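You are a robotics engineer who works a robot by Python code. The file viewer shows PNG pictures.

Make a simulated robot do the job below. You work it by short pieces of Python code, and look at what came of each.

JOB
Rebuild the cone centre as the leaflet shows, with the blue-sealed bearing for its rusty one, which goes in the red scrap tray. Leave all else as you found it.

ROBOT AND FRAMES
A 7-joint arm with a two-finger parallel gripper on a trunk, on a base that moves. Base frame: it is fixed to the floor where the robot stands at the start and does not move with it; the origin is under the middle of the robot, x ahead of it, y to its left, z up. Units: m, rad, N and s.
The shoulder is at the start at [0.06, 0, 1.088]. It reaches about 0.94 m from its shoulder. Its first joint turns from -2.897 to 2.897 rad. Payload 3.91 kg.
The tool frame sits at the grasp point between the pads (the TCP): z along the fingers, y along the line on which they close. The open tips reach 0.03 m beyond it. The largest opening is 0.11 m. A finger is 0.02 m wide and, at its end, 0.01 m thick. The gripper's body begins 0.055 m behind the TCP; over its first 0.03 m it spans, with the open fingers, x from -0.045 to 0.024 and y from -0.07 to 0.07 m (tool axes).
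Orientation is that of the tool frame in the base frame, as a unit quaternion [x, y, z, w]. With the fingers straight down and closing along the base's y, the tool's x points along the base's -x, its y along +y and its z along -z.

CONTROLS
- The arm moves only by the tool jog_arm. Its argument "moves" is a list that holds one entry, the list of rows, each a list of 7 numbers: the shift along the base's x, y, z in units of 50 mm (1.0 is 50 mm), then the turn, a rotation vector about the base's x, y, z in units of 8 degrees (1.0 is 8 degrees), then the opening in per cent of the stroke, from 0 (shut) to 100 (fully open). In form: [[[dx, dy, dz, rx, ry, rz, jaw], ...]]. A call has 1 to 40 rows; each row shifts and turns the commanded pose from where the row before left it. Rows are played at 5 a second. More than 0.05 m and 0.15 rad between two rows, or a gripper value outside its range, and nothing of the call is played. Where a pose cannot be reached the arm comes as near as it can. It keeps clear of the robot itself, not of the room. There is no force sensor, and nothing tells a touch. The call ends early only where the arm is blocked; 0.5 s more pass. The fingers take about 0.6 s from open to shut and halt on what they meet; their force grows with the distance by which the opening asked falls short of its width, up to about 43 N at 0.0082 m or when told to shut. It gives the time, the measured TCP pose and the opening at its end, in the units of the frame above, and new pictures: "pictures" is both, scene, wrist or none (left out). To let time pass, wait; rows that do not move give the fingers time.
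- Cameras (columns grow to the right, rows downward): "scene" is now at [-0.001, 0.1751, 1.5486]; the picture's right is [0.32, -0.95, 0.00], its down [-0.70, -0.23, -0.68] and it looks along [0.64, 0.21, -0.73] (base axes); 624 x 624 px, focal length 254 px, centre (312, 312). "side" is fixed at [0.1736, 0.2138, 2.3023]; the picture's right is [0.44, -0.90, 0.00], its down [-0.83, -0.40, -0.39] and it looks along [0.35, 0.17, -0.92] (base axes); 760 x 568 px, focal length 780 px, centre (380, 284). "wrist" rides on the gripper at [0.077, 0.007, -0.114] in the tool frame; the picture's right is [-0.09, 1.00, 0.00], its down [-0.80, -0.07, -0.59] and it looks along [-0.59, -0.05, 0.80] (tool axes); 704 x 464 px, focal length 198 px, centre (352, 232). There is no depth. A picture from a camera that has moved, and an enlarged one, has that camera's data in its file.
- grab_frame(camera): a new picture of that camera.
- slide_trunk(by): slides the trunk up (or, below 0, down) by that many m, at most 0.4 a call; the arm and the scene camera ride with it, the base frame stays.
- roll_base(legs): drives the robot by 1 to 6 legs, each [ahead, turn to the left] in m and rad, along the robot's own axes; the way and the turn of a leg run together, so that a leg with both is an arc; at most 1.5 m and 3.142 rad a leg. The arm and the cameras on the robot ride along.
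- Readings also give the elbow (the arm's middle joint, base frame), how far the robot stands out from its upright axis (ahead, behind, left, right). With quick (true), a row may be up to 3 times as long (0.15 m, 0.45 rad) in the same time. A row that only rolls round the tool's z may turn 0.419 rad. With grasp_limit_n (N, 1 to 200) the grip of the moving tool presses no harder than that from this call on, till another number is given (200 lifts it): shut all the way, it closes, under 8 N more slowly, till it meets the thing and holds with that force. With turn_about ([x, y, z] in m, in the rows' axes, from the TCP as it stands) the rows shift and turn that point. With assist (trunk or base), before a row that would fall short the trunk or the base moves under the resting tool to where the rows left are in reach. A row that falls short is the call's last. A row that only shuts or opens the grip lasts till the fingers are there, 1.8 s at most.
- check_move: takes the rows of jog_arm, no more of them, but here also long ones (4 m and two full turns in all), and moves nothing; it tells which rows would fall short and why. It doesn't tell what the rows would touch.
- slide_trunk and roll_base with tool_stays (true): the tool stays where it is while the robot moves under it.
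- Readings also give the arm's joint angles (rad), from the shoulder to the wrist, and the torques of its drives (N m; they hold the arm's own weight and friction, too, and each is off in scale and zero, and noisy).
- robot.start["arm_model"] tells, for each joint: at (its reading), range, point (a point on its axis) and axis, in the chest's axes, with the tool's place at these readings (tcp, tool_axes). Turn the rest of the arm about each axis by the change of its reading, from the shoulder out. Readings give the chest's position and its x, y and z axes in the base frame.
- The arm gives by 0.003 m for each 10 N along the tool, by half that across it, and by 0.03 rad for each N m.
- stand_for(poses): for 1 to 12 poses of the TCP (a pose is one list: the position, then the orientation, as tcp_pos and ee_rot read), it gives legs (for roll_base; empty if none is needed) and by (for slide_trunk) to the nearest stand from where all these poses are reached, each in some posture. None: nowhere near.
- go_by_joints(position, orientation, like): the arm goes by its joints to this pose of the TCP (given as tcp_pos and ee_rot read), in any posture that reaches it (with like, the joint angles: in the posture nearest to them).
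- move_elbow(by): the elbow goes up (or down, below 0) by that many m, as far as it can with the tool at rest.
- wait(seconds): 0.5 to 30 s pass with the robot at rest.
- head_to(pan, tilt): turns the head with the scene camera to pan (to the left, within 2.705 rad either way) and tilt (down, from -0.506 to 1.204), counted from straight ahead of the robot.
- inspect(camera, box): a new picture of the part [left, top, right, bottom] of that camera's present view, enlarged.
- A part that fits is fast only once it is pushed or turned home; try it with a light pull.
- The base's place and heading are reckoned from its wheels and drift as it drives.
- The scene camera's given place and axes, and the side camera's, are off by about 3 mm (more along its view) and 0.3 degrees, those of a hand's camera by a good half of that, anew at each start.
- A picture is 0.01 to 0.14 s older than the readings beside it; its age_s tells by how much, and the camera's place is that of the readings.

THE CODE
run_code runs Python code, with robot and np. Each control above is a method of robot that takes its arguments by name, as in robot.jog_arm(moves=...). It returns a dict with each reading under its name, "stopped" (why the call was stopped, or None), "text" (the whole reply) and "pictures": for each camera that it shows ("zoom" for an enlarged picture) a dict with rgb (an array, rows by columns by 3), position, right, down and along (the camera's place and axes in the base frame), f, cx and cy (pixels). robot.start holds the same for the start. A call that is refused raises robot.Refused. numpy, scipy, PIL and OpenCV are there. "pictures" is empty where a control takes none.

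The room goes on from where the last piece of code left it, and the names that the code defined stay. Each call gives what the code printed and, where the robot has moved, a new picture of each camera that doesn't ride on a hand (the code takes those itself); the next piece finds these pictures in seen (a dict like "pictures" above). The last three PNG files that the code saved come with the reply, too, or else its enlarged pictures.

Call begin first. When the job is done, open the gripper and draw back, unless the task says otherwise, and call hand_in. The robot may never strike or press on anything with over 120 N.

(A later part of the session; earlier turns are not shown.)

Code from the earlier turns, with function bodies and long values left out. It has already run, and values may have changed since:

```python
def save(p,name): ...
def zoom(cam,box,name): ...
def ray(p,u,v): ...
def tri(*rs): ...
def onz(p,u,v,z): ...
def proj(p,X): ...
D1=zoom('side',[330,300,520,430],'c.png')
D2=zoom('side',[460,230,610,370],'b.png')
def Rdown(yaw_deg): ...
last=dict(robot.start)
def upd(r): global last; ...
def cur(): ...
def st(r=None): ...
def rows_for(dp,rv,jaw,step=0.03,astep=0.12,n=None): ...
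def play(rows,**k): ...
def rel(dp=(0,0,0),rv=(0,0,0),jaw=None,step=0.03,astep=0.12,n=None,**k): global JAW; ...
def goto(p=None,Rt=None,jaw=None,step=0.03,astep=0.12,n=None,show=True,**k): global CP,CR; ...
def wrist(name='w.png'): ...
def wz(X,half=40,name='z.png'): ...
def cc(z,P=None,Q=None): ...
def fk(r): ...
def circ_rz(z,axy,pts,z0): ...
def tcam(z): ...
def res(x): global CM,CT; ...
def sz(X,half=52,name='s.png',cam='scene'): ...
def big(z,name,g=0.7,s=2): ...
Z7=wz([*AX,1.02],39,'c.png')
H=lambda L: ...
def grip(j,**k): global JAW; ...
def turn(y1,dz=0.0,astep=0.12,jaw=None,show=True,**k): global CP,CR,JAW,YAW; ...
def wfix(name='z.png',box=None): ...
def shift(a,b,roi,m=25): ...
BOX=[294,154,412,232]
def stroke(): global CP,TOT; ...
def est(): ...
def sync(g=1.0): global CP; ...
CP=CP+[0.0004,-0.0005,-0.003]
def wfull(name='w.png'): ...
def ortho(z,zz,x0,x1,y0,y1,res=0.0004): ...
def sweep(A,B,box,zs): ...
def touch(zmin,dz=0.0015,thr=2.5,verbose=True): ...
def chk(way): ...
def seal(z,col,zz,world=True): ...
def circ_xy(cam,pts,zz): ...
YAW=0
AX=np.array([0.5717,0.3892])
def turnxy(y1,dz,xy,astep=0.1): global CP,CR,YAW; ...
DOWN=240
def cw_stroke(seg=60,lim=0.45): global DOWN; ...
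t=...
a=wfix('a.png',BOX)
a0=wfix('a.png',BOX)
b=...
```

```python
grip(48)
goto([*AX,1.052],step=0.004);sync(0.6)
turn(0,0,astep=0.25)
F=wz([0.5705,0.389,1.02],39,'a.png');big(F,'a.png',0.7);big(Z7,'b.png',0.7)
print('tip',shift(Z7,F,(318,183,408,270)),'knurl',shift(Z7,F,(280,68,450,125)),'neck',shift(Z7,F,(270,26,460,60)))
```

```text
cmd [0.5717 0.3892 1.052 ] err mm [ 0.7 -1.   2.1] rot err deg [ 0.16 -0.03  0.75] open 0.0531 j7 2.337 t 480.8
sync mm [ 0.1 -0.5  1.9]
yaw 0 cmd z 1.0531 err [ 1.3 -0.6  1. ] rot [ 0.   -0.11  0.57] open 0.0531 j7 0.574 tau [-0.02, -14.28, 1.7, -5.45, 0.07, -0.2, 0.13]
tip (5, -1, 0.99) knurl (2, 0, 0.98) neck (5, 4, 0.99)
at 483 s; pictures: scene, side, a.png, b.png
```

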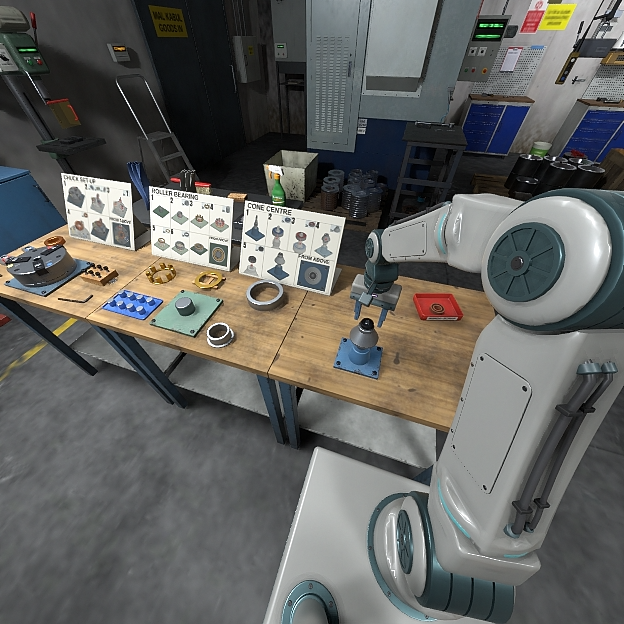

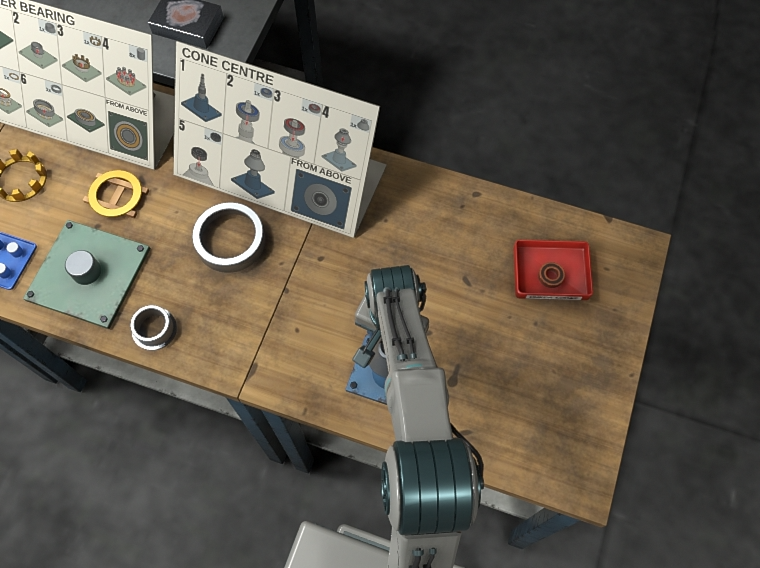

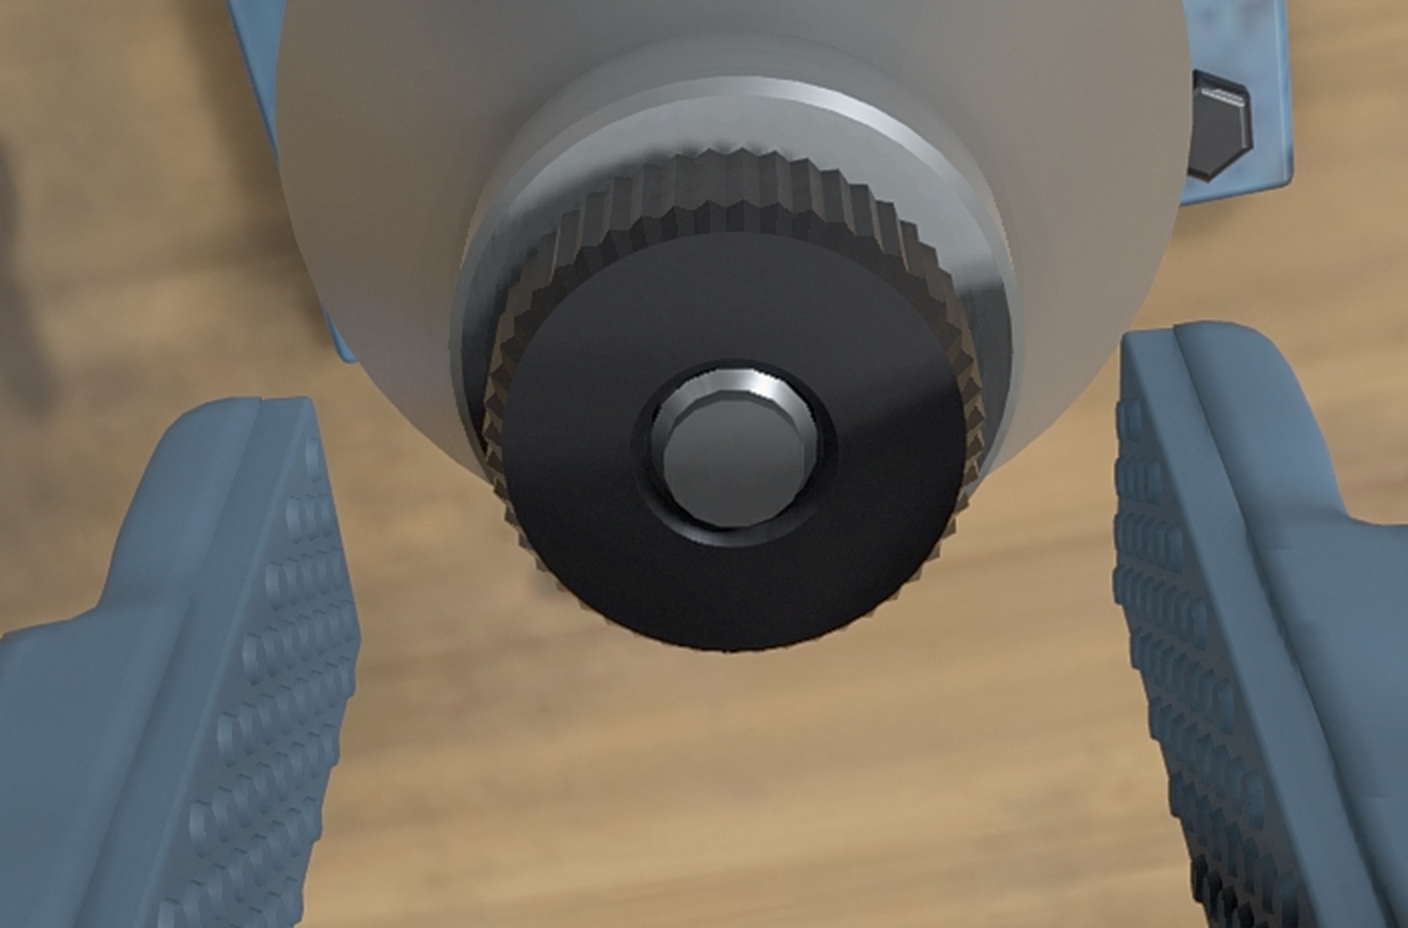

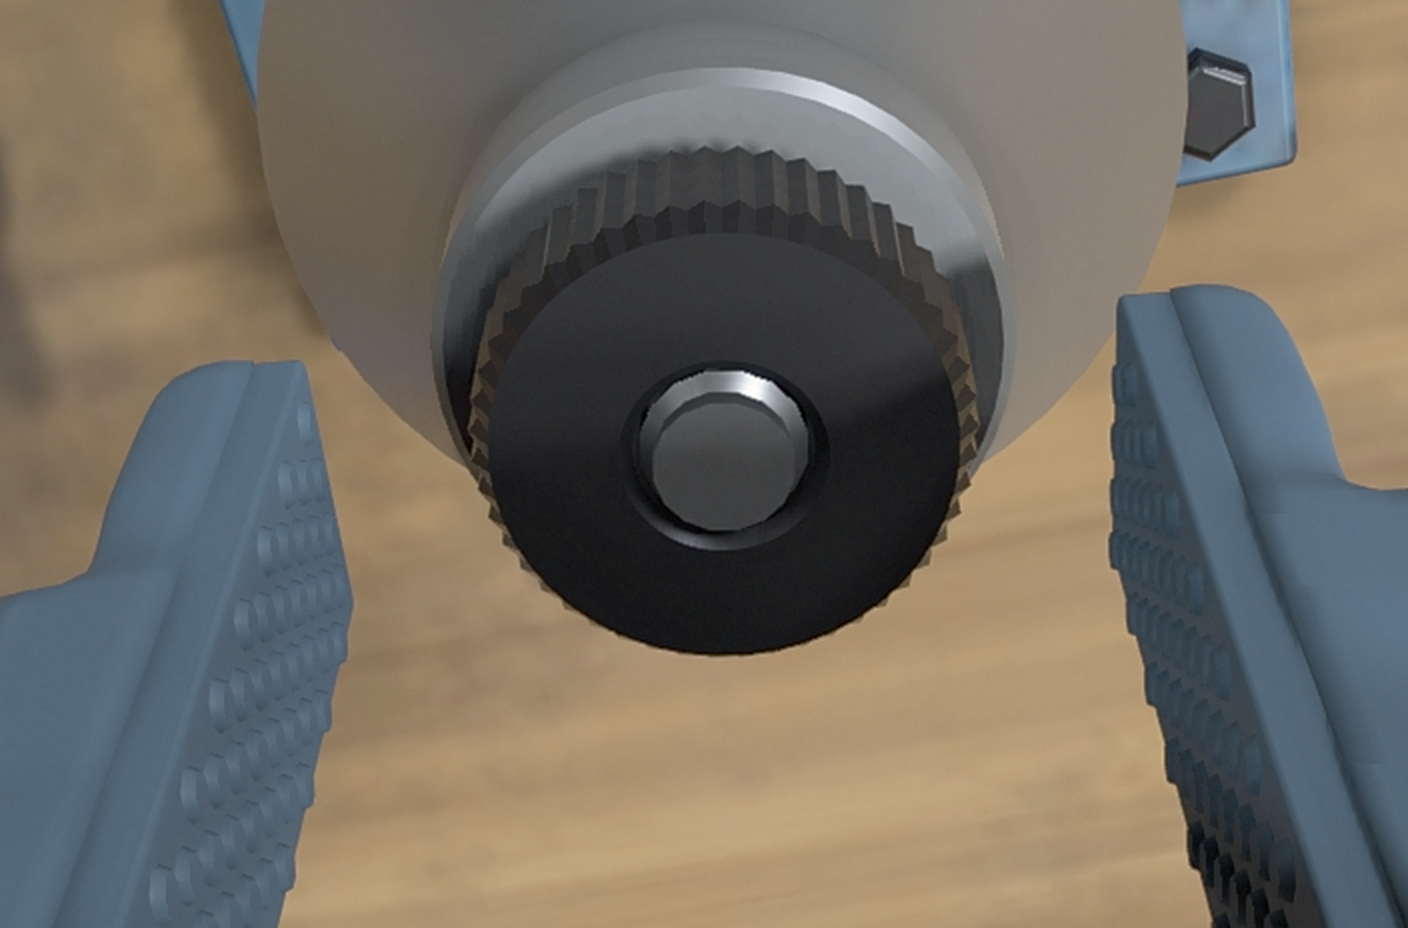

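```python
goto([*CP[:2],1.17],step=0.02,jaw=100)
goto([0.52,0.02,1.2],step=0.03)
upd(robot.wait(seconds=2));st()
D9=zoom('side',[330,300,520,430],'a.png')
D10=zoom('side',[460,230,610,370],'b.png')
s=sz([*AX,0.94],36,'c.png')
print('tray',shift(D2,D10,(290,30,420,120)),'cone',shift(D1,D9,(140,150,345,345)),'plate',shift(D1,D9,(60,330,360,485)))
```

```text
cmd [0.5717 0.3889 1.17  ] err mm [-0.6 -0.3  0.8] rot err deg [ 0.   -0.11  0.69] open 0.1099 j7 0.536 t 484.7
cmd [0.52 0.02 1.2 ] err mm [ 0.  -1.6  0.2] rot err deg [ 0.11 -0.11  0.69] open 0.1099 j7 -0.424 t 487.7
t 489.7 p [0.52   0.0188 1.2002] eul [-0.   -0.11  0.69] open 0.1099 q [0.333, -0.01, -0.192, 1.869, 0.0, 1.283, -0.421] tau [-0.58, -8.69, 0.94, -6.54, 0.13, -0.13, 0.16] chest [0.11, 0.1635, 1.0866]
tray (0, 0, 1.0) cone (0, 0, 0.99) plate (0, 0, 0.99)
at 490 s; pictures: scene, side, a.png, b.png, c.png
```

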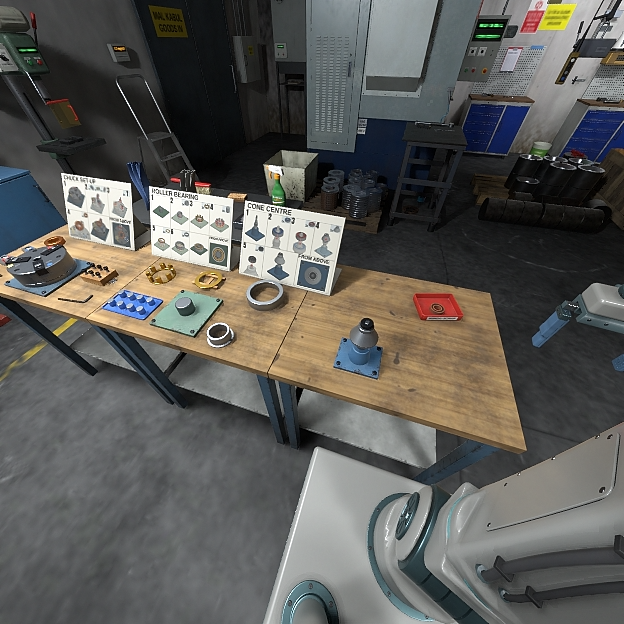

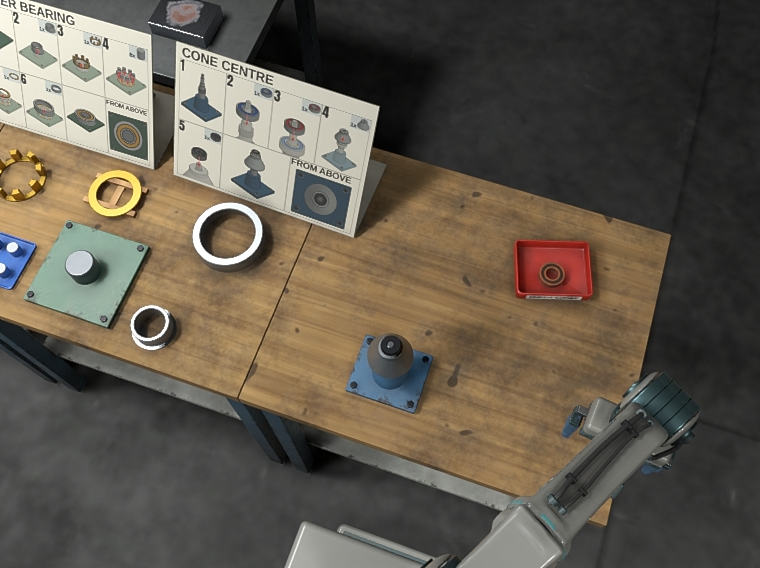

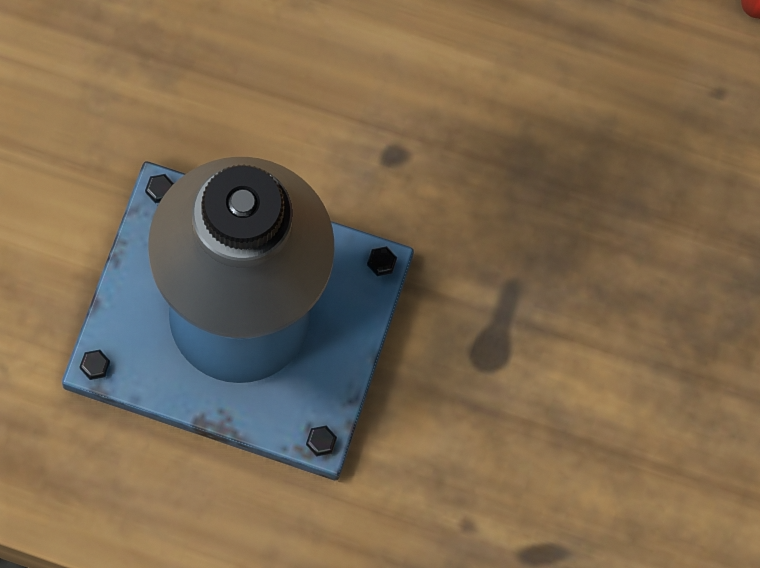

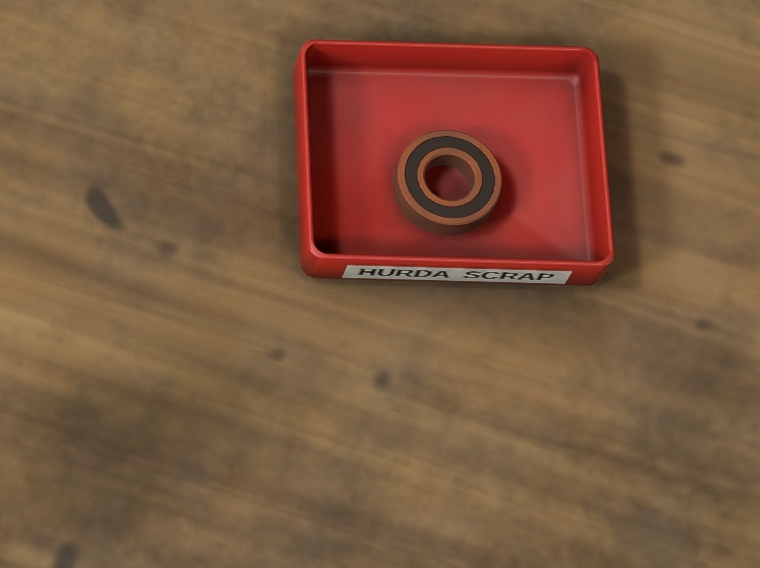

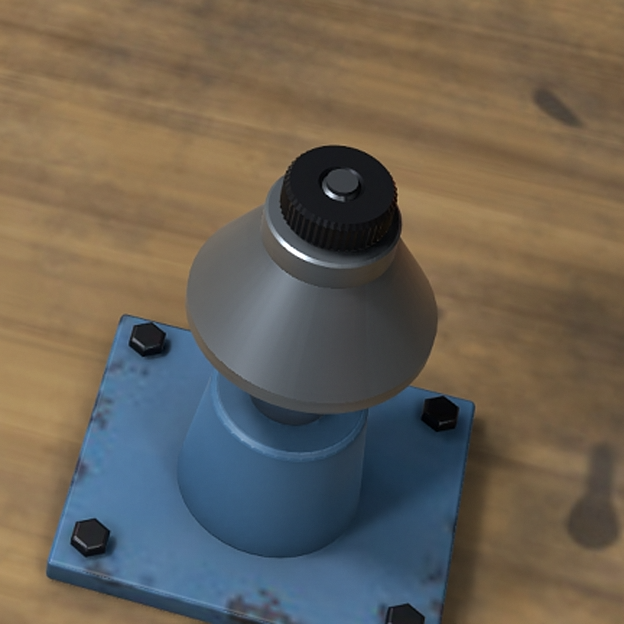

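Request:
hand_in()

```text
Handed in.
```

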